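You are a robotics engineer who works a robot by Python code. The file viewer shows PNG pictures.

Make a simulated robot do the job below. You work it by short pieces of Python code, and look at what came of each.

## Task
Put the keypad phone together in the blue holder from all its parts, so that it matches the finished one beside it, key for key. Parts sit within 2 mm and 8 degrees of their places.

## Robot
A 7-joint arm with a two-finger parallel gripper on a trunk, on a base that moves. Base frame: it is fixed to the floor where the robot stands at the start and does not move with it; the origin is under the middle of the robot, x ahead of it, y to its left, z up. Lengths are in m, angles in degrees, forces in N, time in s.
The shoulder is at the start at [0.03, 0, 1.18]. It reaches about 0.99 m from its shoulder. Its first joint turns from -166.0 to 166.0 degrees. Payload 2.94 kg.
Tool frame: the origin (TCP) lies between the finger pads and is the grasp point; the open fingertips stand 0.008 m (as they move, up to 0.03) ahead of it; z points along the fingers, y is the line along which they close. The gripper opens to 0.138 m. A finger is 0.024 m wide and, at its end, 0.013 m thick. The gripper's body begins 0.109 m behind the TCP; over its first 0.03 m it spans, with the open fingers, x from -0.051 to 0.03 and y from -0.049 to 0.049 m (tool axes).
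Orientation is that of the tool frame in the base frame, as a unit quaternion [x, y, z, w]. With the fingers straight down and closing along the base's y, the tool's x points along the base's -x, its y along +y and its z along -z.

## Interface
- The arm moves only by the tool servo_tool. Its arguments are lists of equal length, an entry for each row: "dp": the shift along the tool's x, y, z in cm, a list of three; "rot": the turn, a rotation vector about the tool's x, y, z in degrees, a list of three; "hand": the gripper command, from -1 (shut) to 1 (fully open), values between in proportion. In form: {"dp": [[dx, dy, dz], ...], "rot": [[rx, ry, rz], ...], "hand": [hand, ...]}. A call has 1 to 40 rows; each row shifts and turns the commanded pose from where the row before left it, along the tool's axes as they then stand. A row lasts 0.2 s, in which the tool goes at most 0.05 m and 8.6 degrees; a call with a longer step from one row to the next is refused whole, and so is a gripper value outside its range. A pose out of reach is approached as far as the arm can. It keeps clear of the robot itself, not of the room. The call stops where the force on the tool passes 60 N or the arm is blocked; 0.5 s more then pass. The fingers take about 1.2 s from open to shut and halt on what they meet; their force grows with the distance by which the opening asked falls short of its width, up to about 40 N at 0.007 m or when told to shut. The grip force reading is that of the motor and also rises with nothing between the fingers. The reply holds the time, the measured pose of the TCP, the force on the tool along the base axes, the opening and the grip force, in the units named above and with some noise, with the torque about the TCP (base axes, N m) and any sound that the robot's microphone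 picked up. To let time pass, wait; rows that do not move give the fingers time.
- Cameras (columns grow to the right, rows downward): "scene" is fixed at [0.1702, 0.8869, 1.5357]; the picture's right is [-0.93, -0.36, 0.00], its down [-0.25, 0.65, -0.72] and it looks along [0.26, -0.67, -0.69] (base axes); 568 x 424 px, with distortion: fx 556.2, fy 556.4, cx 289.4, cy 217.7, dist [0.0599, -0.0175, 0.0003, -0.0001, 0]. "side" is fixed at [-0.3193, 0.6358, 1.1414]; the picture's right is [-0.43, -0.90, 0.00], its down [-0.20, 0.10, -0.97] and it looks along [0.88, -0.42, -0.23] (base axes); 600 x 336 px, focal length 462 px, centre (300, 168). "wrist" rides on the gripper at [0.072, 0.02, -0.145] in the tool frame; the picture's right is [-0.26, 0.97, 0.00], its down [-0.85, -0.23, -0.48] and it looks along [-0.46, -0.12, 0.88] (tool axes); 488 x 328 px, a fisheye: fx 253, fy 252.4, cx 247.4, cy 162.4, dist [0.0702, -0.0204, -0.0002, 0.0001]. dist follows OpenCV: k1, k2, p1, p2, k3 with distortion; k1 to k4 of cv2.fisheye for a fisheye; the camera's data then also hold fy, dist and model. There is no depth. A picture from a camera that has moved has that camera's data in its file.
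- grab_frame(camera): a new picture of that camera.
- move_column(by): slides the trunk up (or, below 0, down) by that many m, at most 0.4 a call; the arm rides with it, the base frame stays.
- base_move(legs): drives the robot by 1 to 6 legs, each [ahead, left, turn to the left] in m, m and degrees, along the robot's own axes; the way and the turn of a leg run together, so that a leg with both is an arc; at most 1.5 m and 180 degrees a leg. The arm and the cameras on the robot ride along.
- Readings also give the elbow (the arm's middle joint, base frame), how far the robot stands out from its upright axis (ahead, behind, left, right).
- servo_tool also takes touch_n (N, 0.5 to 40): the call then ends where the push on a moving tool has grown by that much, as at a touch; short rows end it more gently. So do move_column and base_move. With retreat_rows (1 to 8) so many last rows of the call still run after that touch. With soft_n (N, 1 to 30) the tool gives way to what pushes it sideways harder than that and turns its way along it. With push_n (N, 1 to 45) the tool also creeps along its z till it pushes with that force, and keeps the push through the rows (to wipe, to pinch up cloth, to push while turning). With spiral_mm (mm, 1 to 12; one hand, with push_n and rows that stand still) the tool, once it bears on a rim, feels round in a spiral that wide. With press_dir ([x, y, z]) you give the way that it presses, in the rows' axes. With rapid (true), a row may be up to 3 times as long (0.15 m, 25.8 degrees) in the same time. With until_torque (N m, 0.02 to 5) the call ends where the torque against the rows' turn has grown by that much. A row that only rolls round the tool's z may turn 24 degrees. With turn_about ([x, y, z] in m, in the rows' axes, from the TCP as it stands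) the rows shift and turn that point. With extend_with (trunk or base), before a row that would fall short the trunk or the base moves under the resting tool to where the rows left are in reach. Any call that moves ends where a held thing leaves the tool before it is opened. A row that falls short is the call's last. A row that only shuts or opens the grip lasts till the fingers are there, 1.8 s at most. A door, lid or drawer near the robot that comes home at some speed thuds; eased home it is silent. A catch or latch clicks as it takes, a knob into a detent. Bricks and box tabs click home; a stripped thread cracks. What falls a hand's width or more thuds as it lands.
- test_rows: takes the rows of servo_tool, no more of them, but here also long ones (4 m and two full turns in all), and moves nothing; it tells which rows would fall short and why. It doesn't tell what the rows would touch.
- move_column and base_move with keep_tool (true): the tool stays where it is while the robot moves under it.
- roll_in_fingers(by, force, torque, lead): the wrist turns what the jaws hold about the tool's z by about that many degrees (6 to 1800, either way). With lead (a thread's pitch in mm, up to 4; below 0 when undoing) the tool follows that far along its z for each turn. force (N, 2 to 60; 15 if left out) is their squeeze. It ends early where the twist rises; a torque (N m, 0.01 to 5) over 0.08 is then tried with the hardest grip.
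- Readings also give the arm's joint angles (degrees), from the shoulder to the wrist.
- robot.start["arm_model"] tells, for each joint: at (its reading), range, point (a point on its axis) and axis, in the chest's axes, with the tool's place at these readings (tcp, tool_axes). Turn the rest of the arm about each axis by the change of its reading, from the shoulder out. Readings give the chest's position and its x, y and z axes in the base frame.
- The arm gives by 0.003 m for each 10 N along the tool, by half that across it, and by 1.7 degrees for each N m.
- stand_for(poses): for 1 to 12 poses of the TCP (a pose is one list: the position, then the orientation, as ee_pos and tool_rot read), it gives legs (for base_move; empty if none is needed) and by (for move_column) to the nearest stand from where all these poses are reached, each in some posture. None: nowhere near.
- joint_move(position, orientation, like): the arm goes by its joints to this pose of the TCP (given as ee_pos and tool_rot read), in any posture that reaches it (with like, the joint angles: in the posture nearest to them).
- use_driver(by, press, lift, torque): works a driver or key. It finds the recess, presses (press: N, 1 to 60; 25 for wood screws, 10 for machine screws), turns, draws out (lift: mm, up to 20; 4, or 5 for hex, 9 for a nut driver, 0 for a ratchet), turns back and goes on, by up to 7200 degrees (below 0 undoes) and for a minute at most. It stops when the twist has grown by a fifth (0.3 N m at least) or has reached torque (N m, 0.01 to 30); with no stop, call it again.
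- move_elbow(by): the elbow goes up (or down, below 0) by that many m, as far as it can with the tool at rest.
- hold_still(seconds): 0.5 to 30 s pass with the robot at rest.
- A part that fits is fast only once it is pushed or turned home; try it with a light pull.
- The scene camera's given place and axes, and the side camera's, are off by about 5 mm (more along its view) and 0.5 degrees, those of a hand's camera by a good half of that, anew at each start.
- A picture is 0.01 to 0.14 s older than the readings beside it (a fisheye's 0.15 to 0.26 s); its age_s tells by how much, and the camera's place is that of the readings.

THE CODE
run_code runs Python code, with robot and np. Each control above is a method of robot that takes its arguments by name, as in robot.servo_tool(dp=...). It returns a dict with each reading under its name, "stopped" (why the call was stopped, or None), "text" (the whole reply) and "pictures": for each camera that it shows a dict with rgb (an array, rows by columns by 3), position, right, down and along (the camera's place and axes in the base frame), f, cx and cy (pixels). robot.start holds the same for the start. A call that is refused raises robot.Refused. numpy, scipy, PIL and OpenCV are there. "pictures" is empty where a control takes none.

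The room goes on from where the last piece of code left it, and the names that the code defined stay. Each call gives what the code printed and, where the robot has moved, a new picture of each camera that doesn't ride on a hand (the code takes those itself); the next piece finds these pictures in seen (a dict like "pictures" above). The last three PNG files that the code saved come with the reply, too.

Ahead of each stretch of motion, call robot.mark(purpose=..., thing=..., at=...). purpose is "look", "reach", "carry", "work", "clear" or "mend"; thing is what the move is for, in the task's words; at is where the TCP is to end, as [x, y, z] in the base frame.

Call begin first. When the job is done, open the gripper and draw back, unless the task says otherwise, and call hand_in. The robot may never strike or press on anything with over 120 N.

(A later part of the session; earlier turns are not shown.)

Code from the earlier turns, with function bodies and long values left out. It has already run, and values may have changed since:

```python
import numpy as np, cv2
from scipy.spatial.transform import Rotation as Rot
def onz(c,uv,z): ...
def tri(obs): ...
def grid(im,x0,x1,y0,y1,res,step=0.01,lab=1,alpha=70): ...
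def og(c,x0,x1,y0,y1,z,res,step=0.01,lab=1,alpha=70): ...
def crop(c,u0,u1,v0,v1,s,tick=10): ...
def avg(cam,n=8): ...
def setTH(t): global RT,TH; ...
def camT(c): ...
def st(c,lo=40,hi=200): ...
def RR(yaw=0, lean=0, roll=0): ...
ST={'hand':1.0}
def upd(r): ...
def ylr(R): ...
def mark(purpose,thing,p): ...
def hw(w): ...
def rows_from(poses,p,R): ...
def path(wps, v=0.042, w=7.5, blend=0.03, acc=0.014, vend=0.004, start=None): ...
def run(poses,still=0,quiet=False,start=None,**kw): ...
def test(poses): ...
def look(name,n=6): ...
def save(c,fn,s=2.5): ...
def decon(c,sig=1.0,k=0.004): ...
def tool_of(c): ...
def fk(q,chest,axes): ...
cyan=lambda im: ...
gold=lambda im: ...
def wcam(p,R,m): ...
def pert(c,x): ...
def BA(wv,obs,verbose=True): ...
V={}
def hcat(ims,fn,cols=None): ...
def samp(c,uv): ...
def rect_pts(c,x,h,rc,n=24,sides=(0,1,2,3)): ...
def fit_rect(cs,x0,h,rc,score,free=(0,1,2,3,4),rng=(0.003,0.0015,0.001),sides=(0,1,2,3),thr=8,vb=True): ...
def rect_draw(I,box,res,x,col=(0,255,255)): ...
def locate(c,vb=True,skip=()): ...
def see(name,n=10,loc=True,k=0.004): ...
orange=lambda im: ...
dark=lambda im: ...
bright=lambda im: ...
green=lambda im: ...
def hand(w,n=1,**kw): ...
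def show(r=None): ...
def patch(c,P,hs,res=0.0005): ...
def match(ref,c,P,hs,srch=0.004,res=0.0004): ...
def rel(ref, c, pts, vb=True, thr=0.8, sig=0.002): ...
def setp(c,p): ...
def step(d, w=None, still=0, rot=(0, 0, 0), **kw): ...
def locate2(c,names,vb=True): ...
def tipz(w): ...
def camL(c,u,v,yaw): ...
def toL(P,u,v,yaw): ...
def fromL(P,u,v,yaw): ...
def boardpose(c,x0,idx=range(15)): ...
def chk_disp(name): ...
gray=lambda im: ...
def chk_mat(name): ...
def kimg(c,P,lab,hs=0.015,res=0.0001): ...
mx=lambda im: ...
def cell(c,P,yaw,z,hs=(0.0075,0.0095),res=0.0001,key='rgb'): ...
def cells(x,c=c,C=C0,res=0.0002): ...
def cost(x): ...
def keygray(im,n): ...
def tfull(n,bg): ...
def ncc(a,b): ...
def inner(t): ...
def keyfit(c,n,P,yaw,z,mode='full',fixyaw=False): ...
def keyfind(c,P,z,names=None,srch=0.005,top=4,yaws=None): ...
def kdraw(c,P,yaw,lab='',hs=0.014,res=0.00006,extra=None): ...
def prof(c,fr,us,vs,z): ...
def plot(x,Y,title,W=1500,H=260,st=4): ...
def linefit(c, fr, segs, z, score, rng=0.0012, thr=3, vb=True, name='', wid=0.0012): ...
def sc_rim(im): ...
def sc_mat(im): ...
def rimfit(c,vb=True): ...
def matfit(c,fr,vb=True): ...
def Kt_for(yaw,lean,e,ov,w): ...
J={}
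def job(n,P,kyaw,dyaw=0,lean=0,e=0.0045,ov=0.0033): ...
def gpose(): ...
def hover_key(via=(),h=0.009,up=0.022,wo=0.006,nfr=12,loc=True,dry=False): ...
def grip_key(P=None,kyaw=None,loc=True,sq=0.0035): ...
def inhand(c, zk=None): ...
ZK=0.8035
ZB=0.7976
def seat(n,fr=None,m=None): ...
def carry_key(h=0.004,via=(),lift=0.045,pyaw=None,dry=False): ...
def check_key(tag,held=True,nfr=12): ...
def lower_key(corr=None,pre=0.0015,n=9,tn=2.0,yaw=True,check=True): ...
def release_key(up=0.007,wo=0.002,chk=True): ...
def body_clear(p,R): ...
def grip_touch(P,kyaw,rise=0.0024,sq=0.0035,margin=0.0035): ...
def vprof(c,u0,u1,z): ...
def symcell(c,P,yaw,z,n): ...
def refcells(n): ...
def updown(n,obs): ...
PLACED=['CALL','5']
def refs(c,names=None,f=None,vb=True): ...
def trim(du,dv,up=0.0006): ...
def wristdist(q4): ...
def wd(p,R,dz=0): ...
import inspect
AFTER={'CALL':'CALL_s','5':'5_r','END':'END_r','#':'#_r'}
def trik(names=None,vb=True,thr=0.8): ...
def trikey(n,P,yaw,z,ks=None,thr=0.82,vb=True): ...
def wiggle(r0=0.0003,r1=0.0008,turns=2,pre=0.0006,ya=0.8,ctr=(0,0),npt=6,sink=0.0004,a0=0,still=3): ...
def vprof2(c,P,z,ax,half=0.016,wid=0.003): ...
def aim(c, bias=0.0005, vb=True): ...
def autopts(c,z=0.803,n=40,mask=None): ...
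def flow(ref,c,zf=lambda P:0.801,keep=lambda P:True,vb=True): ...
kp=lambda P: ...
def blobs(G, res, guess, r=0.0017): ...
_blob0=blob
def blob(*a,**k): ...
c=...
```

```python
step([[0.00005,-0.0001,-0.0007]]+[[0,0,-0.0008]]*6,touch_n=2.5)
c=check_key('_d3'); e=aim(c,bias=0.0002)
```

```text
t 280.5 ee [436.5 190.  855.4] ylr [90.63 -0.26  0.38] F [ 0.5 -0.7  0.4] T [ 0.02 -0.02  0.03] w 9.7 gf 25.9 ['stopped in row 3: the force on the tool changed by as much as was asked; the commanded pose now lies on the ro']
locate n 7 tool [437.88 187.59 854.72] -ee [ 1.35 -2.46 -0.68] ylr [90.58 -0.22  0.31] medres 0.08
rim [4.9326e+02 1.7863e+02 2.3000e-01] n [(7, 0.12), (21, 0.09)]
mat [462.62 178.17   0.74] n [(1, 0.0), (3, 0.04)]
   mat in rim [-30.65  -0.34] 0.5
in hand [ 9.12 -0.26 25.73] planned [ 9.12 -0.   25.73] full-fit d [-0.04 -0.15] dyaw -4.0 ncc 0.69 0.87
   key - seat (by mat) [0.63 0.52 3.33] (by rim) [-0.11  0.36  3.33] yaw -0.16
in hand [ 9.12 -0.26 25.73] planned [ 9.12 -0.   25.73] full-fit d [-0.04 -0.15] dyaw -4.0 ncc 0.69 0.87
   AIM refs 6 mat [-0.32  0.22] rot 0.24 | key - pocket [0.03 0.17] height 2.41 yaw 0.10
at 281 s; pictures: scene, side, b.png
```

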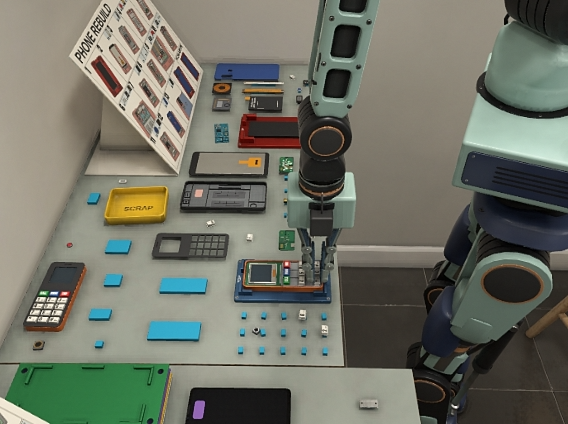

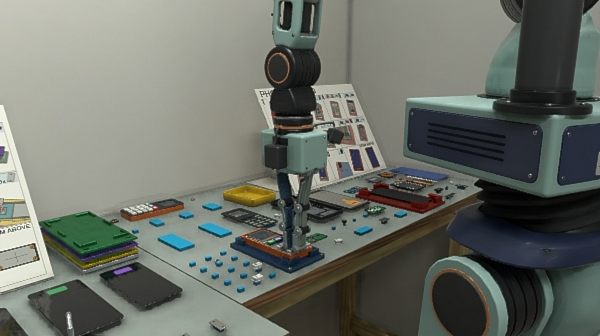

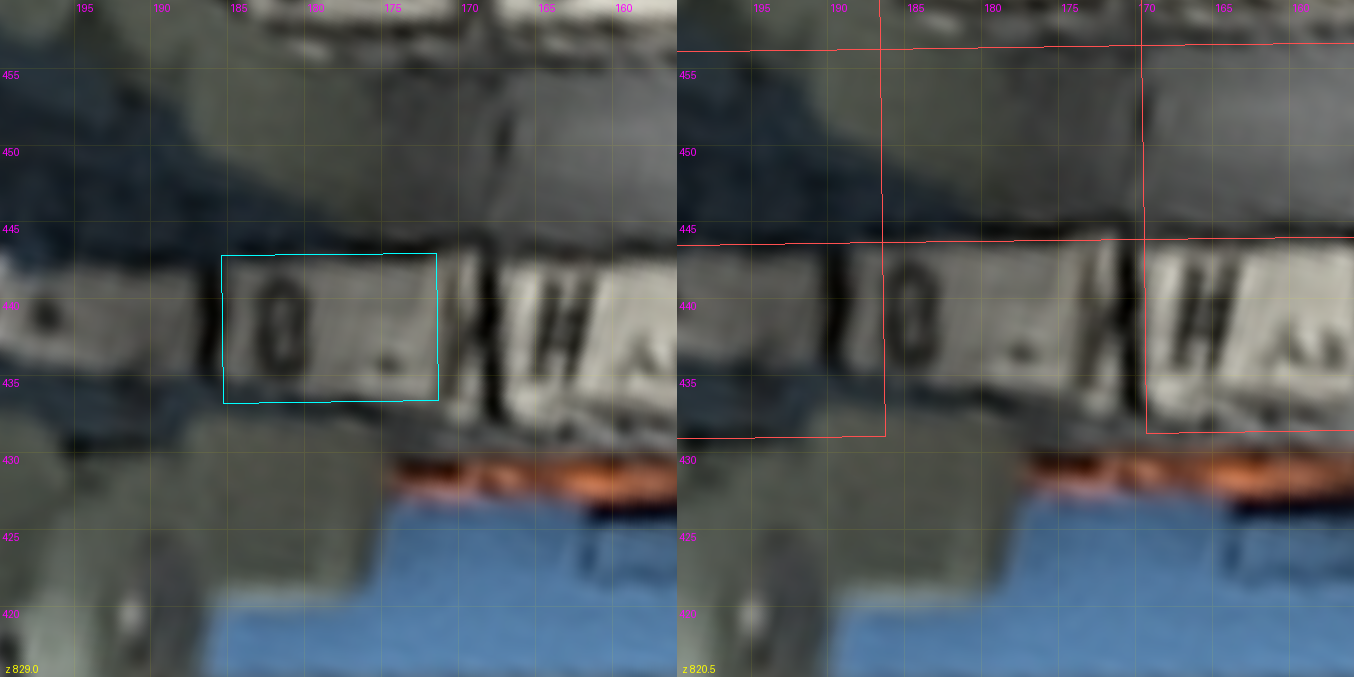

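```python
c=release_key(up=0.014,wo=0.0012); PLACED.append('0'); o=refs(c); print({k:(v[2].round(2)) for k,v in o.items()})
og(c,0.425,0.505,0.145,0.212,0.8268,0.00008,step=0.005,alpha=25).save('a.png')
```

```text
t 281.4 ee [436.4 188.1 856.7] ylr [ 9.053e+01  6.000e-02 -9.000e-02] F [0.  0.1 0. ] T [0.01 0.01 0.  ] w 10.3 gf 0.0 []
t 282.5 ee [436.9 189.1 869.7] ylr [ 9.053e+01  6.000e-02 -9.000e-02] F [ 0.1 -0.4  0.4] T [0.   0.01 0.02] w 10.3 gf 0.1 []
locate n 6 tool [436.92 187.52 868.38] -ee [-0.02 -1.62 -1.32] ylr [90.47  0.28 -0.13] medres 0.06
rim [4.9300e+02 1.7882e+02 1.4000e-01] n [(8, 0.09), (22, 0.11)]
mat [4.6280e+02 1.7844e+02 2.8000e-01] n [(1, 0.0), (2, 0.01)]
   mat in rim [-30.2  -0.3] 0.13
   ncc 0.88 0.94
   key - seat (by mat) [0.35 0.41 0.  ] (by rim) [0.05 0.45 0.  ] yaw -1.31
   refs {'CALL': ((0.03, 0.34), 0.97), '5': ((0.09, 0.47), 0.93), 'END': ((0.13, 0.59), 0.98), '#': ((0.06, 0.19), 0.95), '6': ((0.09, 0.71), 0.96), 'MENU': ((0.1, 0.58), 0.98), '0': ((0.08, 0.44), 0.94)}
{'CALL': array([0.38, 0.42]), '5': array([0.24, 0.33]), 'END': array([0.38, 0.24]), '#': array([0.11, 0.24]), '6': array([0.24, 0.24]), 'MENU': array([0.38, 0.33]), '4': array([0.23, 0.44]), '*': array([0.11, 0.42]), '0': array([0.11, 0.33])}
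at 283 s; pictures: scene, side, b.png, a.png
```

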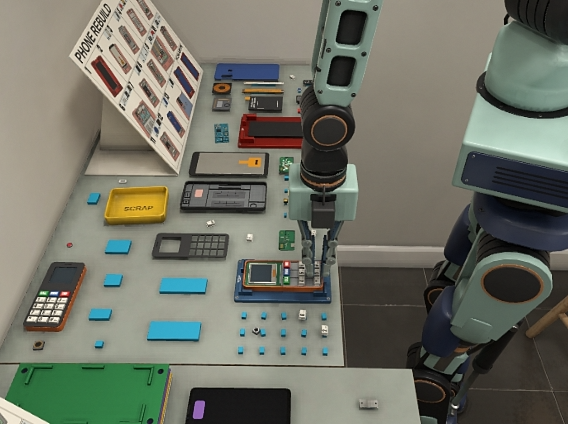

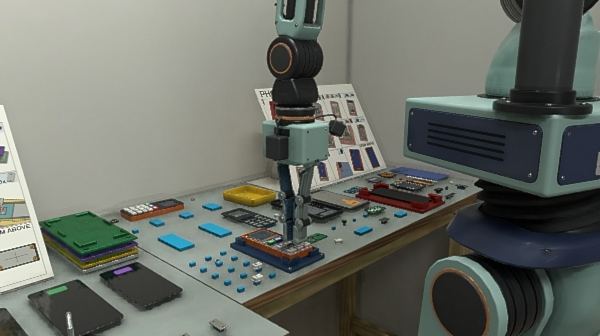

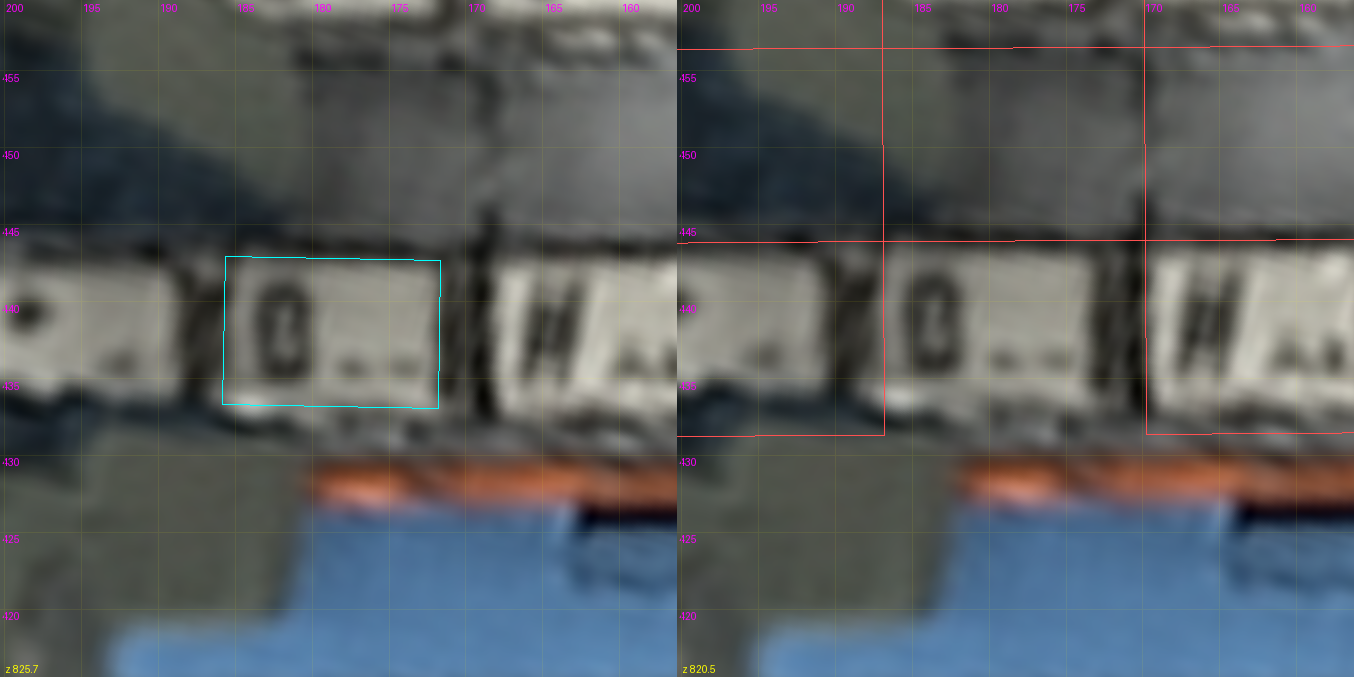

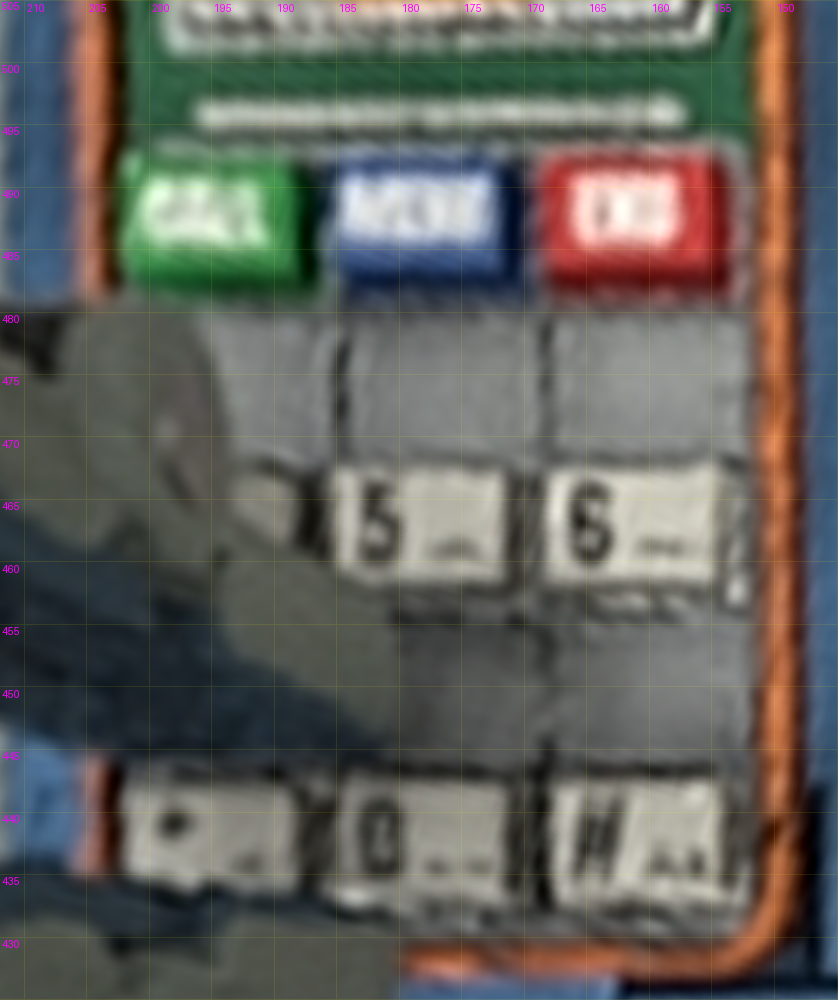

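```python
AFTER['0']='0_r'; AFTER['4']='*_p'; AFTER['*']='0_p'
hcat([og(V['6_r'],0.41,0.67,0.0,0.14,0.802,0.00028,0.01,2,40),og(V['MENU_h'],0.41,0.67,0.0,0.14,0.802,0.00028,0.01,2,40)],'a.png')
for k in ['6_r','4_p','0_p','MENU_h','MENU_g']:
    print(k); keyfind(V[k],np.array([0.634,0.044]),0.804,names=['9','3','4','8'],top=2)
```

```text
6_r
    8 [635.43  42.7  804.  ] yaw 116.5 ncc 0.898 0.900 inner d [ 0.23 -0.15]
    9 [635.25  42.66 804.  ] yaw 116.3 ncc 0.903 0.862 inner d [ 0.17 -0.14]
4_p
    8 [635.23  43.89 804.  ] yaw 116.8 ncc 0.900 0.907 inner d [ 0.22 -0.11]
    9 [635.04  43.87 804.  ] yaw 116.4 ncc 0.903 0.864 inner d [ 0.17 -0.1 ]
0_p
    8 [634.52  42.3  804.  ] yaw 115.9 ncc 0.888 0.882 inner d [ 0.19 -0.02]
    9 [634.35  42.28 804.  ] yaw 115.9 ncc 0.897 0.843 inner d [ 0.08 -0.01]
MENU_h
    8 [633.2   46.49 804.  ] yaw 115.8 ncc 0.880 0.903 inner d [ 0.25 -0.07]
    9 [633.04  46.4  804.  ] yaw 116.1 ncc 0.891 0.890 inner d [ 0.17 -0.07]
MENU_g
    8 [632.67  44.04 804.  ] yaw 116.5 ncc 0.888 0.915 inner d [ 0.22 -0.11]
    9 [632.53  43.96 804.  ] yaw 116.7 ncc 0.891 0.900 inner d [ 0.15 -0.14]
at 283 s; pictures: a.png
```

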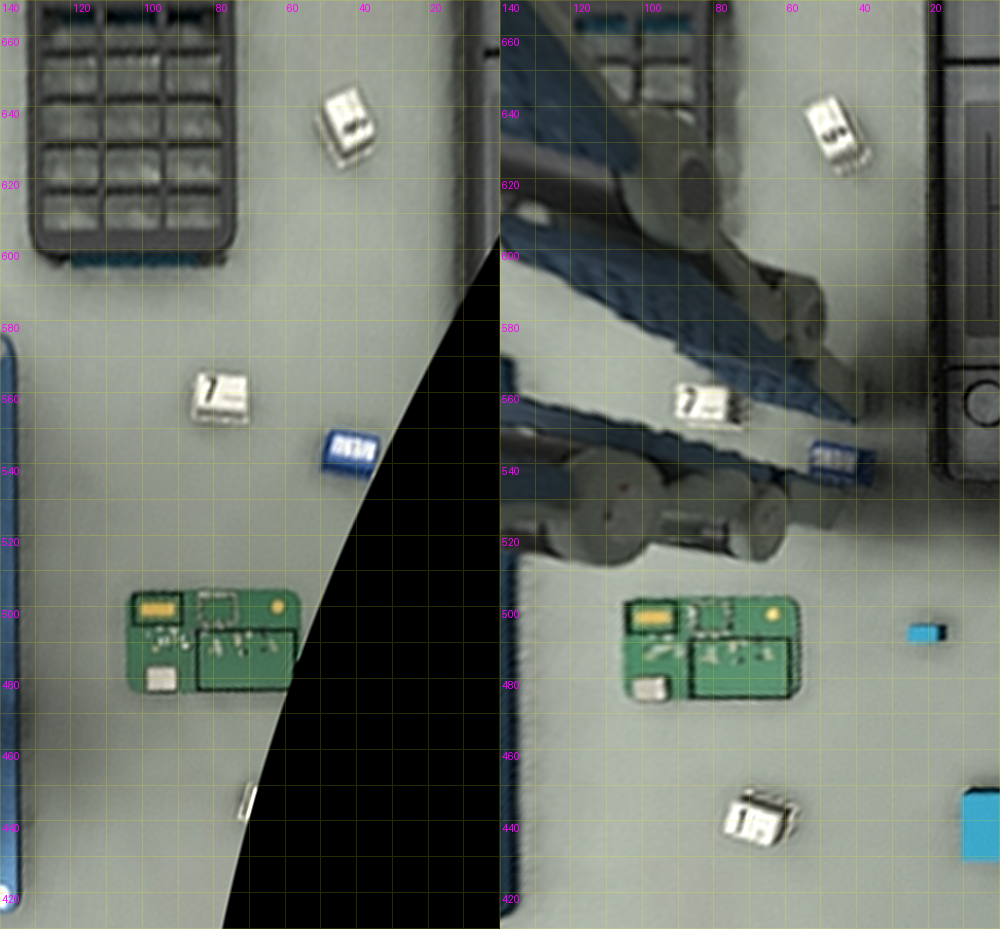

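```python
def grip2(P,kyaw,rise=0.0024,margin=0.003,zf=lambda P:0.801,keep=lambda P:True):
    J['P']=np.array(P,float); J['kyaw']=kyaw; J['Kt']=Kt_for(kyaw+J['dyaw'],J['lean'],J['e'],0.006-rise,J['w'])
    g,R=gpose(); p=ST['p'].copy(); R1=ST['R']; h=ST['hand']; g2=g+[0,0,margin-rise]
    rv=Rot.from_matrix(R1.T@R).as_rotvec(); n=max(3,int(np.ceil(np.degrees(np.linalg.norm(rv))/5))+1); ps=[]
    for k in range(1,n+1):
        a=min(1,k/(n-1)); b=[0.25,0.65,1][k-1] if n==3 else (k/n)**2
        ps.append((np.r_[p[:2]+(g2-p)[:2]*a,p[2]+(g2-p)[2]*b],R1@Rot.from_rotvec(rv*a).as_matrix(),h))
    run(ps,quiet=True)
    r=step([[0,0,-0.001]]*10,touch_n=2)
    ct=see(J['n']+'_t',8,loc=False); w0=ct['w']
    R=ct['tR']; cz=(R@np.array([0.012,0,tipz(w0)]))[2]; p=ct['tp'].copy(); p[2]=ZB-cz; print('touch: ee z %.1f model z %.1f'%(ct['ee'][2]*1000,p[2]*1000)); setp(ct,p)
    Q,y,s=keyfit(ct,J['n'],p+R@J['Kt'],kyaw,ZK); Q,_,s2=keyfit(ct,J['n'],Q,y,ZK,'inner',True)
    d=Q-R@J['Kt']-p; print('remaining',(d*1000).round(2),'yaw',round(y,1),'ncc %.2f %.2f'%(s,s2))
    d[:2]=np.where(np.abs(d[:2])>0.0007,np.clip(d[:2],-0.002,0.002),0); step([d*.6,d*.4],still=2)
    c=see(J['n']+'_u',6,loc=False); p2=flow(ct,c,zf,keep); up=p2[2]-p[2]
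    J['fl']=(ct,zf,keep)
    if not(0.0008<up<rise+0.0005): print('height off, not closing',up*1000); return None
    return close2()
def close2():
    ct,zf,keep=J['fl']
    hand(J['w']-0.0035); step([0,0,0],still=1)
    c=see(J['n']+'_g',12,loc=False); p2=flow(ct,c,zf,keep); setp(c,p2); ST['p']=p2
    K,Q,yaw=inhand(c,ZK); J['Kt']=K*np.array([1,0,1]); kdraw(c,Q,yaw).save('a.png'); return c
job('1',(0.4433,0.0639,ZK),-19,dyaw=90,lean=0,e=0.007,ov=0.0036)
c=hover_key(up=0.004,h=0.010,loc=False,via=[((0.44,0.12,0.870),)])
r_=keyfind(c,J['P'],ZK,srch=0.005,top=2)
hcat([kimg(c,J['P'],'1',0.032,0.0001)],'b.png'); save(c,'a.png')
```

```text
t 284.8 ee [443.9  70.5 842. ] ylr [71.3  -0.48  0.17] F [-0.  -0.2  0. ] T [ 0.01  0.03 -0.01] w 15.4 gf 0.1 []
chain [444.9  68.6 839.6]
    1 [441.27  66.52 803.5 ] yaw -20.1 ncc 0.721 0.872 inner d [ 0.08 -0.12]
    4 [441.24  66.61 803.5 ] yaw -18.7 ncc 0.732 0.809 inner d [-0.27  0.02]
at 285 s; pictures: scene, side, b.png, a.png
```

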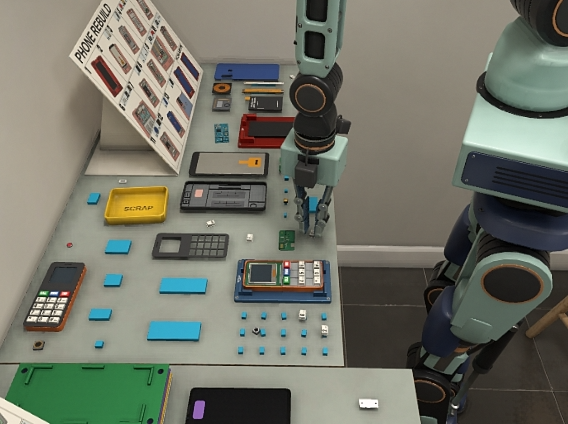

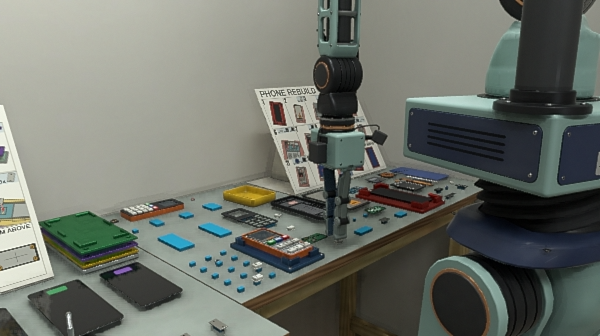

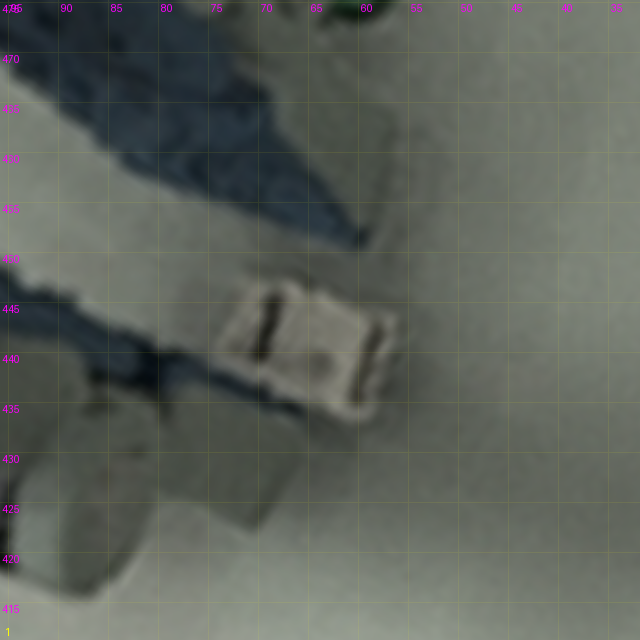

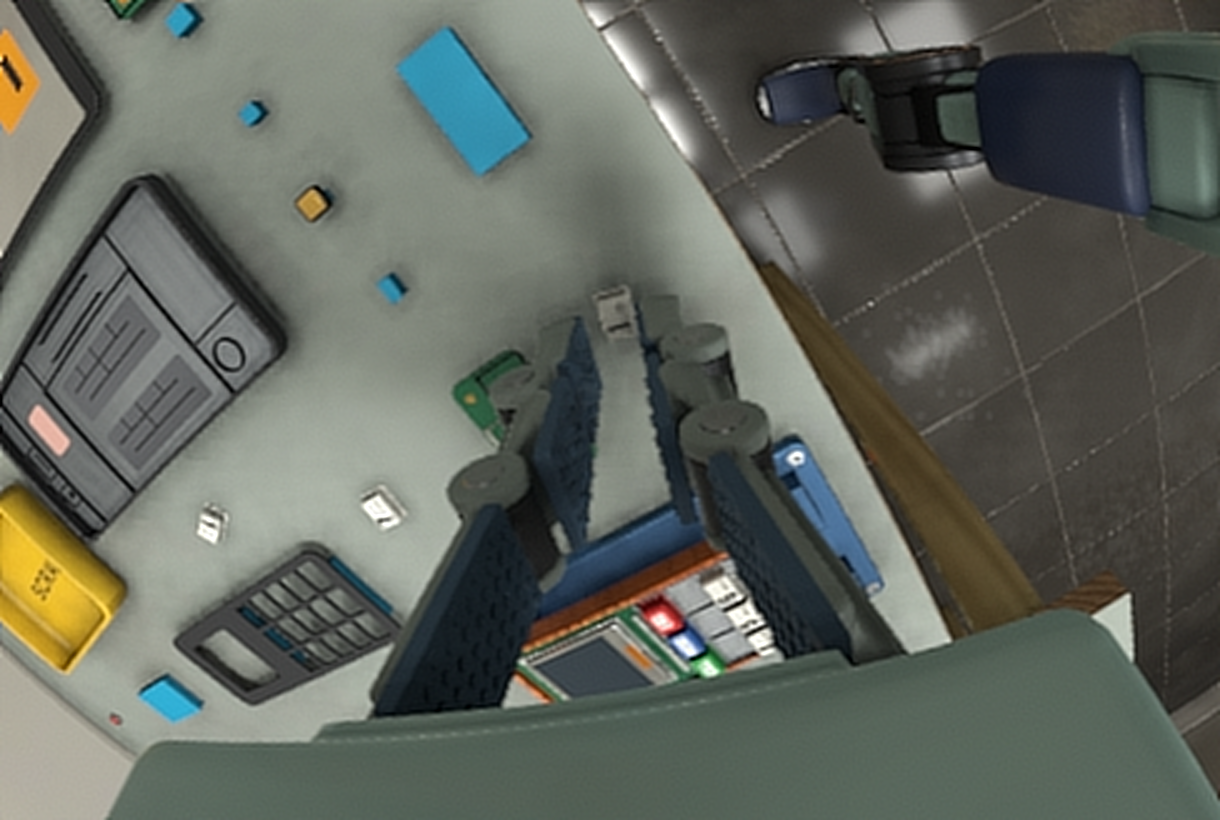

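```python
Q,y=np.array(r_[0][2]),r_[0][3]
c=grip2(Q,-19.7,rise=0.0024,keep=lambda P:P[0]>0.42)
```

```text
t 287.0 ee [443.7  70.9 829.8] ylr [70.25  0.16 -0.16] F [ 0.3 -0.9  0.1] T [-0.03  0.04  0.01] w 15.4 gf 0.0 ['stopped in row 4: the force on the tool changed by as much as was asked; the commanded pose now lies on the ro']
touch: ee z 829.8 model z 827.8
remaining [-0.62 -0.69  1.84] yaw -18.8 ncc 0.84 0.87
t 287.9 ee [443.8  71.6 831.6] ylr [70.25  0.16 -0.16] F [-0.2 -0.3 -0. ] T [-0.   -0.04 -0.01] w 15.4 gf 0.0 []
   flow n 41 tool - ref [-0.04 -0.02  1.65] by ee [0.06 0.73 1.8 ] medres 0.05
t 288.7 ee [443.7  71.5 832. ] ylr [70.25  0.08 -0.08] F [ 0.3 -0.2  0.8] T [-0.02  0.02  0.01] w 9.5 gf 22.1 []
t 289.2 ee [443.7  71.5 832. ] ylr [70.25  0.16 -0.16] F [ 0.3 -0.2  0.5] T [-0.02 -0.02 -0.03] w 9.5 gf 25.4 []
   flow n 41 tool - ref [-0.21 -0.05  2.04] by ee [-0.07  0.67  2.2 ] medres 0.04
in hand [ 5.29 -0.31 26.33] planned [ 5.   -0.   26.12] full-fit d [-0.06  0.24] dyaw -0.8 ncc 0.62 0.71
at 289 s; pictures: scene, side, a.png
```

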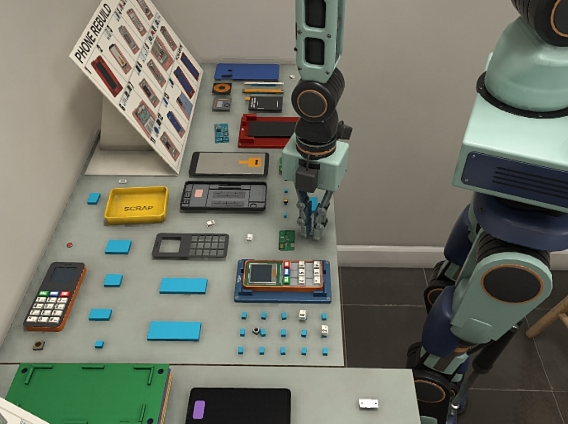

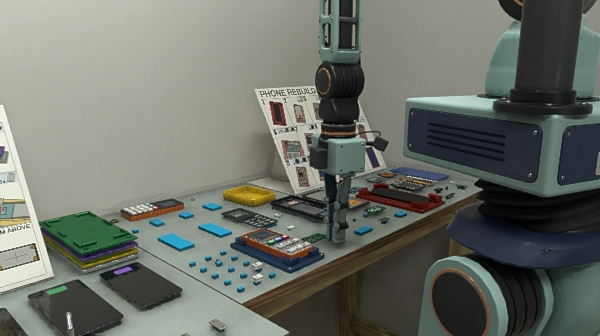

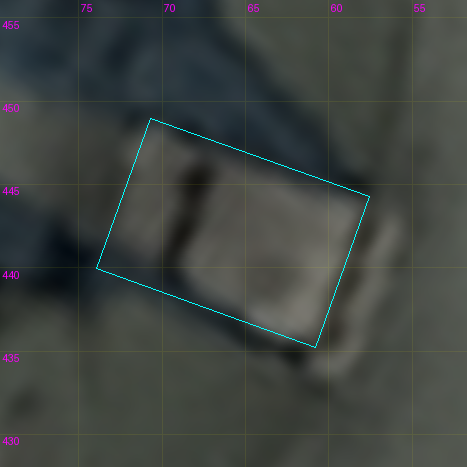

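```python
c=carry_key(h=0.0095,lift=0.045)
e=aim(c,bias=0.0005); o=refs(c); save(c,'a.png')
```

```text
t 291.5 ee [478.3 200.6 863.1] ylr [89.96  0.13 -0.19] F [ 0.  -0.  -0.4] T [-0.02  0.02  0.01] w 9.5 gf 26.0 []
locate n 7 tool [479.01 199.46 861.48] -ee [ 0.66 -1.17 -1.62] ylr [89.87  0.19 -0.27] medres 0.1
rim [4.941e+02 1.794e+02 4.800e-01] n [(10, 0.5), (19, 0.11)]
mat [464.06 178.5    0.48] n [(1, 0.0), (2, 0.1)]
   mat in rim [-30.05  -0.65] -0.0
in hand [ 5.27 -0.21 26.33] planned [ 5.29 -0.   26.33] full-fit d [ 0.   -0.05] dyaw 0.1 ncc 0.50 0.77
   key - seat (by mat) [ 2.84 -1.33  9.43] (by rim) [ 2.7  -1.58  9.43] yaw -0.62
in hand [ 5.27 -0.21 26.33] planned [ 5.29 -0.   26.33] full-fit d [ 0.   -0.05] dyaw 0.1 ncc 0.50 0.77
   AIM refs 7 mat [-0.71 -0.1 ] rot 0.22 | key - pocket [ 3.28 -1.72] height 8.81 yaw -0.83
   refs {'5': ((-0.65, 0.15), 0.95), 'END': ((-0.62, 0.2), 0.97), '#': ((-0.69, -0.02), 0.95), '6': ((-0.71, 0.46), 0.94), 'MENU': ((-0.73, -0.03), 0.93), '*': ((-0.81, -0.19), 0.95), '0': ((-0.59, 0.2), 0.94)}
at 292 s; pictures: scene, side, b.png, a.png
```

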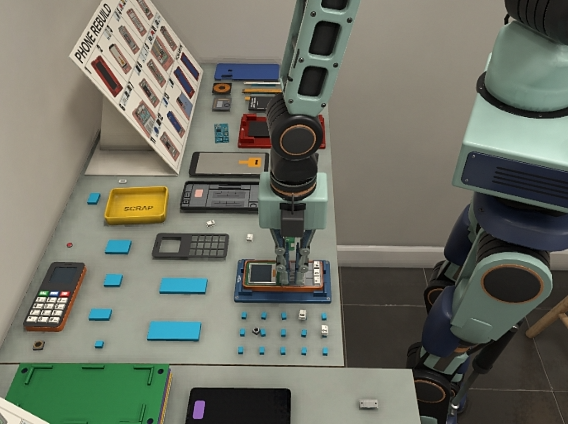

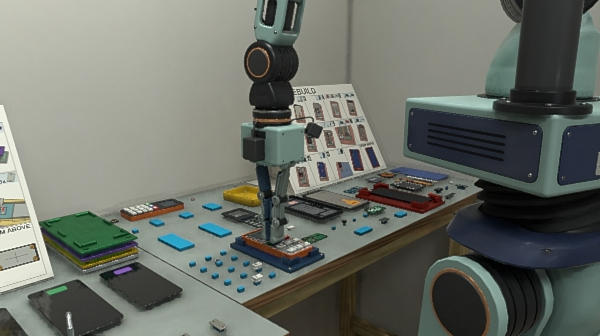

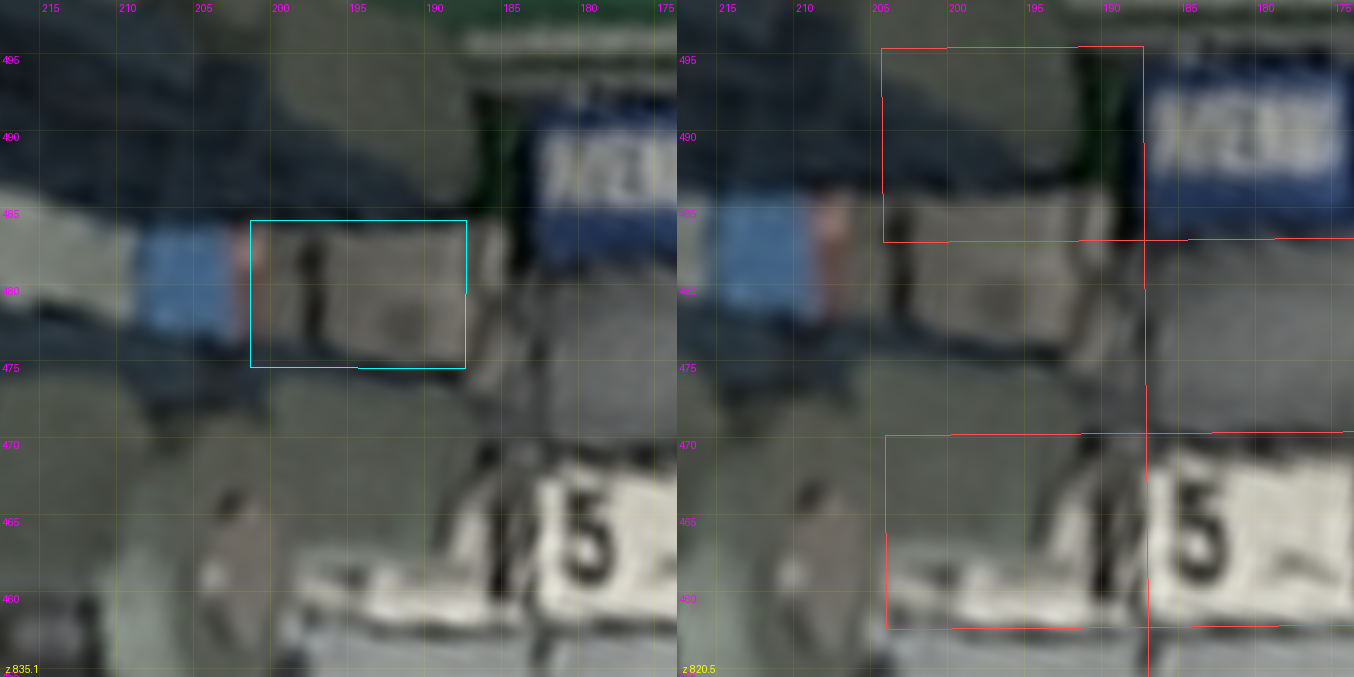

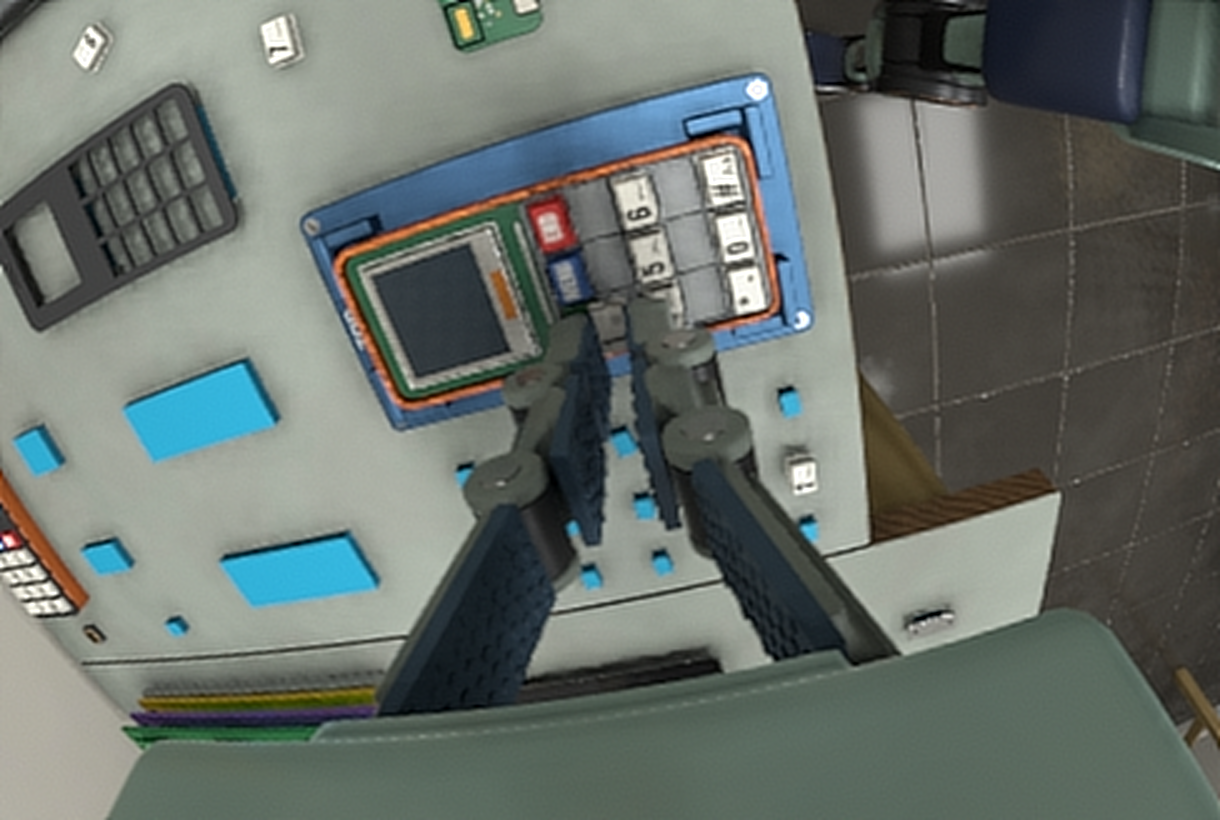

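```python
def settle(e,dz,ey=0):
    step([[-e[0]*.65,-e[1]*.65,dz*.15],[-e[0]*.35,-e[1]*.35,dz*.4],[0,0,dz*.45]],rot=(0,0,-ey if abs(ey)>0.4 else 0),still=3)
settle(e,-0.0049,J['ey'])
c=check_key('_p2'); e=aim(c,bias=0.0005); print('tips',(c['tp'][2]-tipz(c['w']))*1000)
```

```text
t 292.8 ee [473.9 202.7 857.1] ylr [ 9.069e+01 -4.000e-02  2.500e-01] F [-0.1  0.   0.1] T [-0.01  0.    0.  ] w 9.5 gf 25.5 []
locate n 6 tool [475.19 200.71 857.3 ] -ee [ 1.29 -2.01  0.2 ] ylr [90.68  0.23  0.11] medres 0.03
rim [4.9392e+02 1.7931e+02 4.8000e-01] n [(10, 0.42), (18, 0.09)]
mat [4.6360e+02 1.7865e+02 4.0000e-01] n [(1, 0.0), (0, None)]
   mat in rim [-30.32  -0.4 ] -0.08
in hand [ 5.3  -0.26 26.33] planned [ 5.29 -0.   26.33] full-fit d [-0.03 -0.16] dyaw -0.2 ncc 0.60 0.77
   key - seat (by mat) [-0.6  -0.22  5.25] (by rim) [-1.   -0.24  5.25] yaw 0.28
in hand [ 5.3  -0.26 26.33] planned [ 5.29 -0.   26.33] full-fit d [-0.03 -0.16] dyaw -0.2 ncc 0.60 0.77
   AIM refs 7 mat [-0.64 -0.06] rot 0.15 | key - pocket [-0.53 -0.41] height 4.63 yaw 0.06
tips 827.5889557044018
at 293 s; pictures: scene, side, b.png
```

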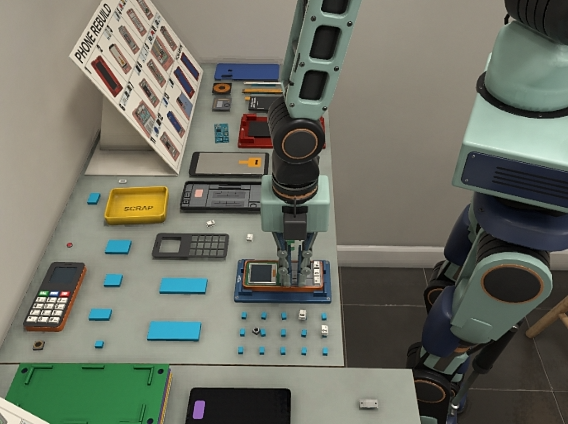

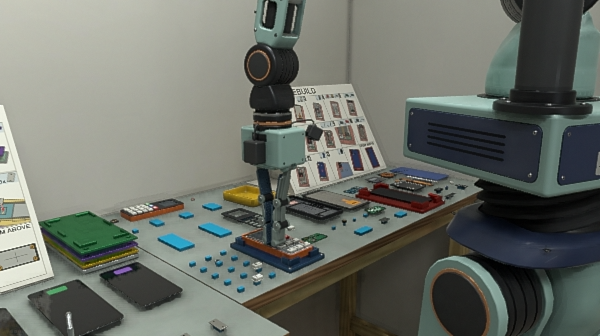

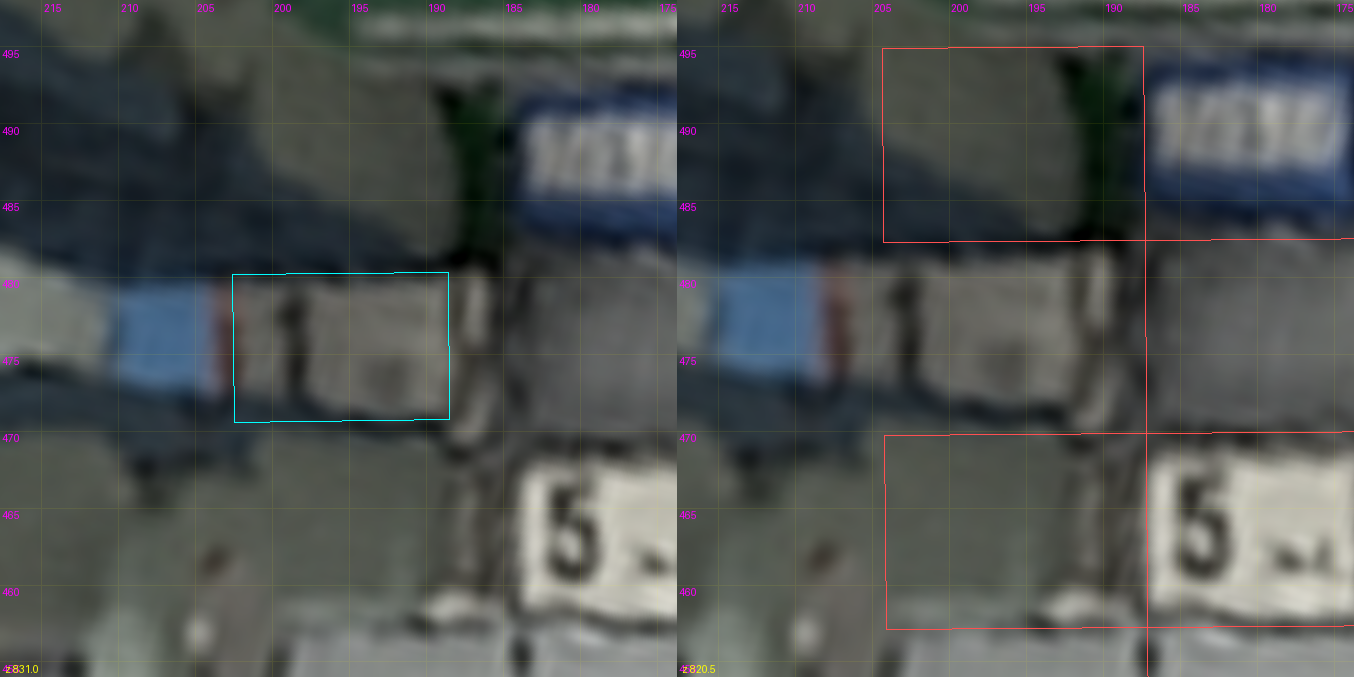

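```python
step([[0.00045,0.00038,-0.0009]],still=3)
c=check_key('_p3'); e=aim(c,bias=0.0005); print('tips',(c['tp'][2]-tipz(c['w']))*1000)
```

```text
t 293.7 ee [475.3 203.6 857.6] ylr [ 9.069e+01 -4.000e-02  2.500e-01] F [-0.  -0.1  0.1] T [0.   0.   0.01] w 9.5 gf 25.2 []
locate n 7 tool [475.93 201.38 856.33] -ee [ 0.64 -2.2  -1.27] ylr [9.068e+01 1.100e-01 7.000e-02] medres 0.1
rim [493.96 179.38   0.5 ] n [(10, 0.33), (18, 0.09)]
mat [463.82 178.66   0.7 ] n [(2, 0.02), (2, 0.18)]
   mat in rim [-30.15  -0.45] 0.2
in hand [ 5.3  -0.25 26.33] planned [ 5.29 -0.   26.33] full-fit d [-0.06 -0.22] dyaw -0.2 ncc 0.59 0.77
   key - seat (by mat) [0.02 0.33 4.29] (by rim) [-0.28  0.31  4.29] yaw -0.02
in hand [ 5.3  -0.25 26.33] planned [ 5.29 -0.   26.33] full-fit d [-0.06 -0.22] dyaw -0.2 ncc 0.59 0.77
   AIM refs 7 mat [-0.6  -0.12] rot 0.12 | key - pocket [0.15 0.21] height 3.67 yaw 0.06
tips 826.6126548515064
at 294 s; pictures: scene, side, b.png
```

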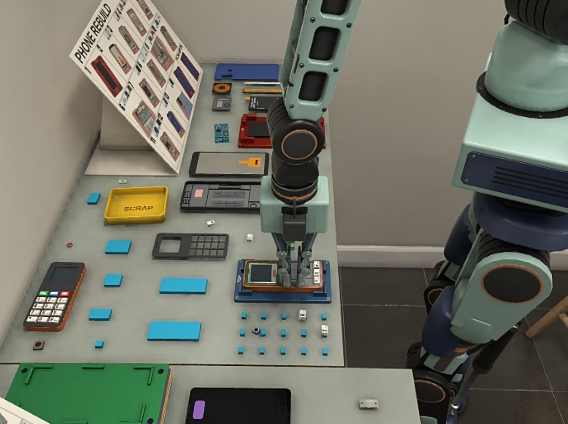

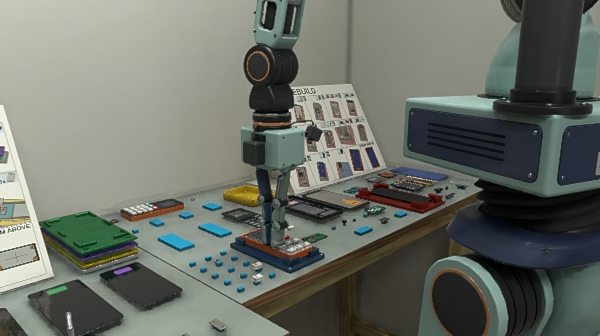

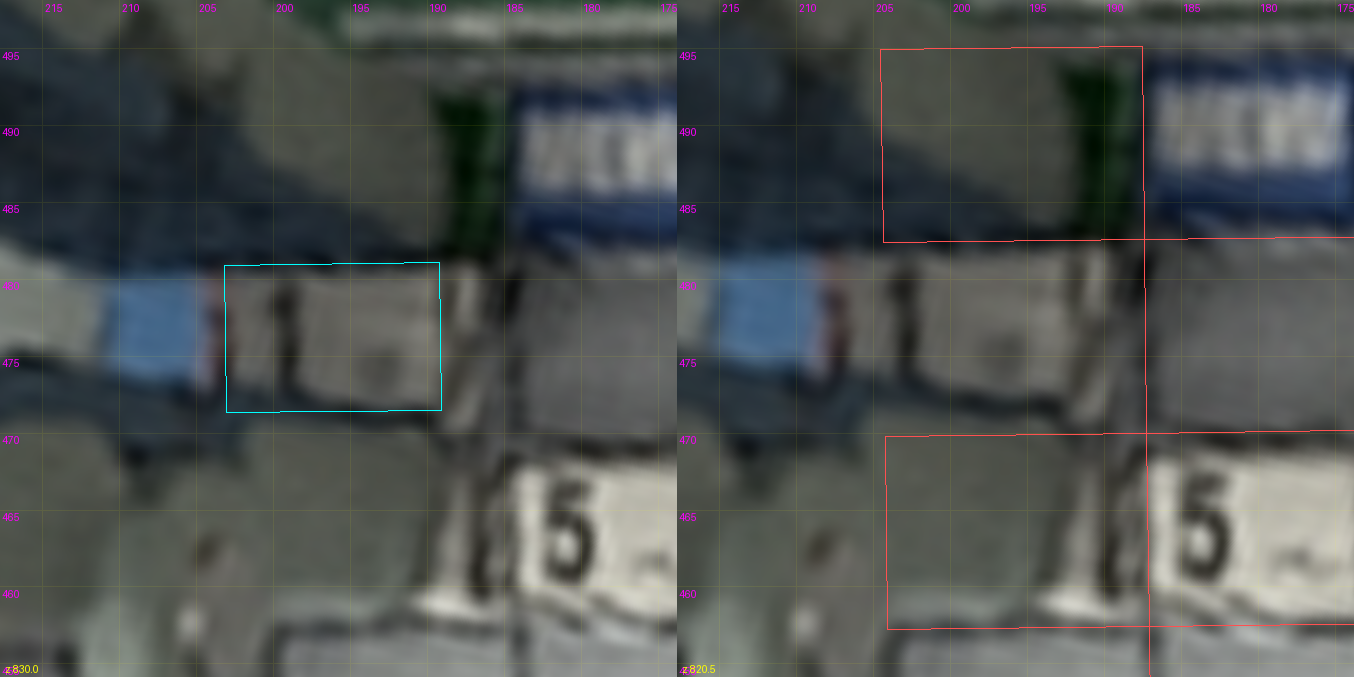

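```python
c=release_key(up=0.014,wo=0.0015); PLACED.append('1'); AFTER['1']='1_r'; o=refs(c); print({k:(v[2].round(2)) for k,v in o.items()})
og(c,0.425,0.505,0.145,0.212,0.8268,0.00008,step=0.005,alpha=25).save('a.png')
```

```text
t 294.6 ee [475.3 203.6 857.6] ylr [9.12e+01 6.00e-02 3.20e-01] F [-0.3 -0.1  0.3] T [-0.03 -0.01  0.01] w 10.7 gf 0.0 []
t 295.7 ee [473.7 203.1 872.4] ylr [9.12e+01 6.00e-02 3.20e-01] F [-0.3 -0.3  0.3] T [-0.02  0.02 -0.01] w 10.7 gf 0.0 []
locate n 6 tool [475.7  201.07 871.29] -ee [ 1.98 -2.03 -1.11] ylr [9.127e+01 1.200e-01 5.000e-02] medres 0.09
rim [493.79 179.12   0.62] n [(10, 0.22), (20, 0.1)]
mat [463.85 178.28   0.67] n [(2, 0.01), (2, 0.02)]
   mat in rim [-29.95  -0.52] 0.05
   ncc 0.89 0.87
   key - seat (by mat) [-0.17  1.65  0.  ] (by rim) [-0.23  1.54  0.  ] yaw -4.73
   refs {'5': ((-0.39, 0.34), 0.95), 'END': ((-0.31, 0.23), 0.98), '#': ((-0.62, 0.13), 0.93), '6': ((-0.37, 0.52), 0.95), 'MENU': ((-0.35, 0.08), 0.96), '*': ((-0.65, 0.09), 0.93), '0': ((-0.39, 0.37), 0.93), '1': ((-0.13, 1.51), 0.87)}
{'CALL': array([0.16, 0.34]), '5': array([0.03, 0.25]), 'END': array([0.16, 0.16]), '#': array([-0.11,  0.16]), '6': array([0.03, 0.16]), 'MENU': array([0.16, 0.25]), '4': array([0.02, 0.34]), '*': array([-0.11,  0.34]), '0': array([-0.11,  0.25]), '1': array([0.09, 0.35])}
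at 296 s; pictures: scene, side, b.png, a.png
```

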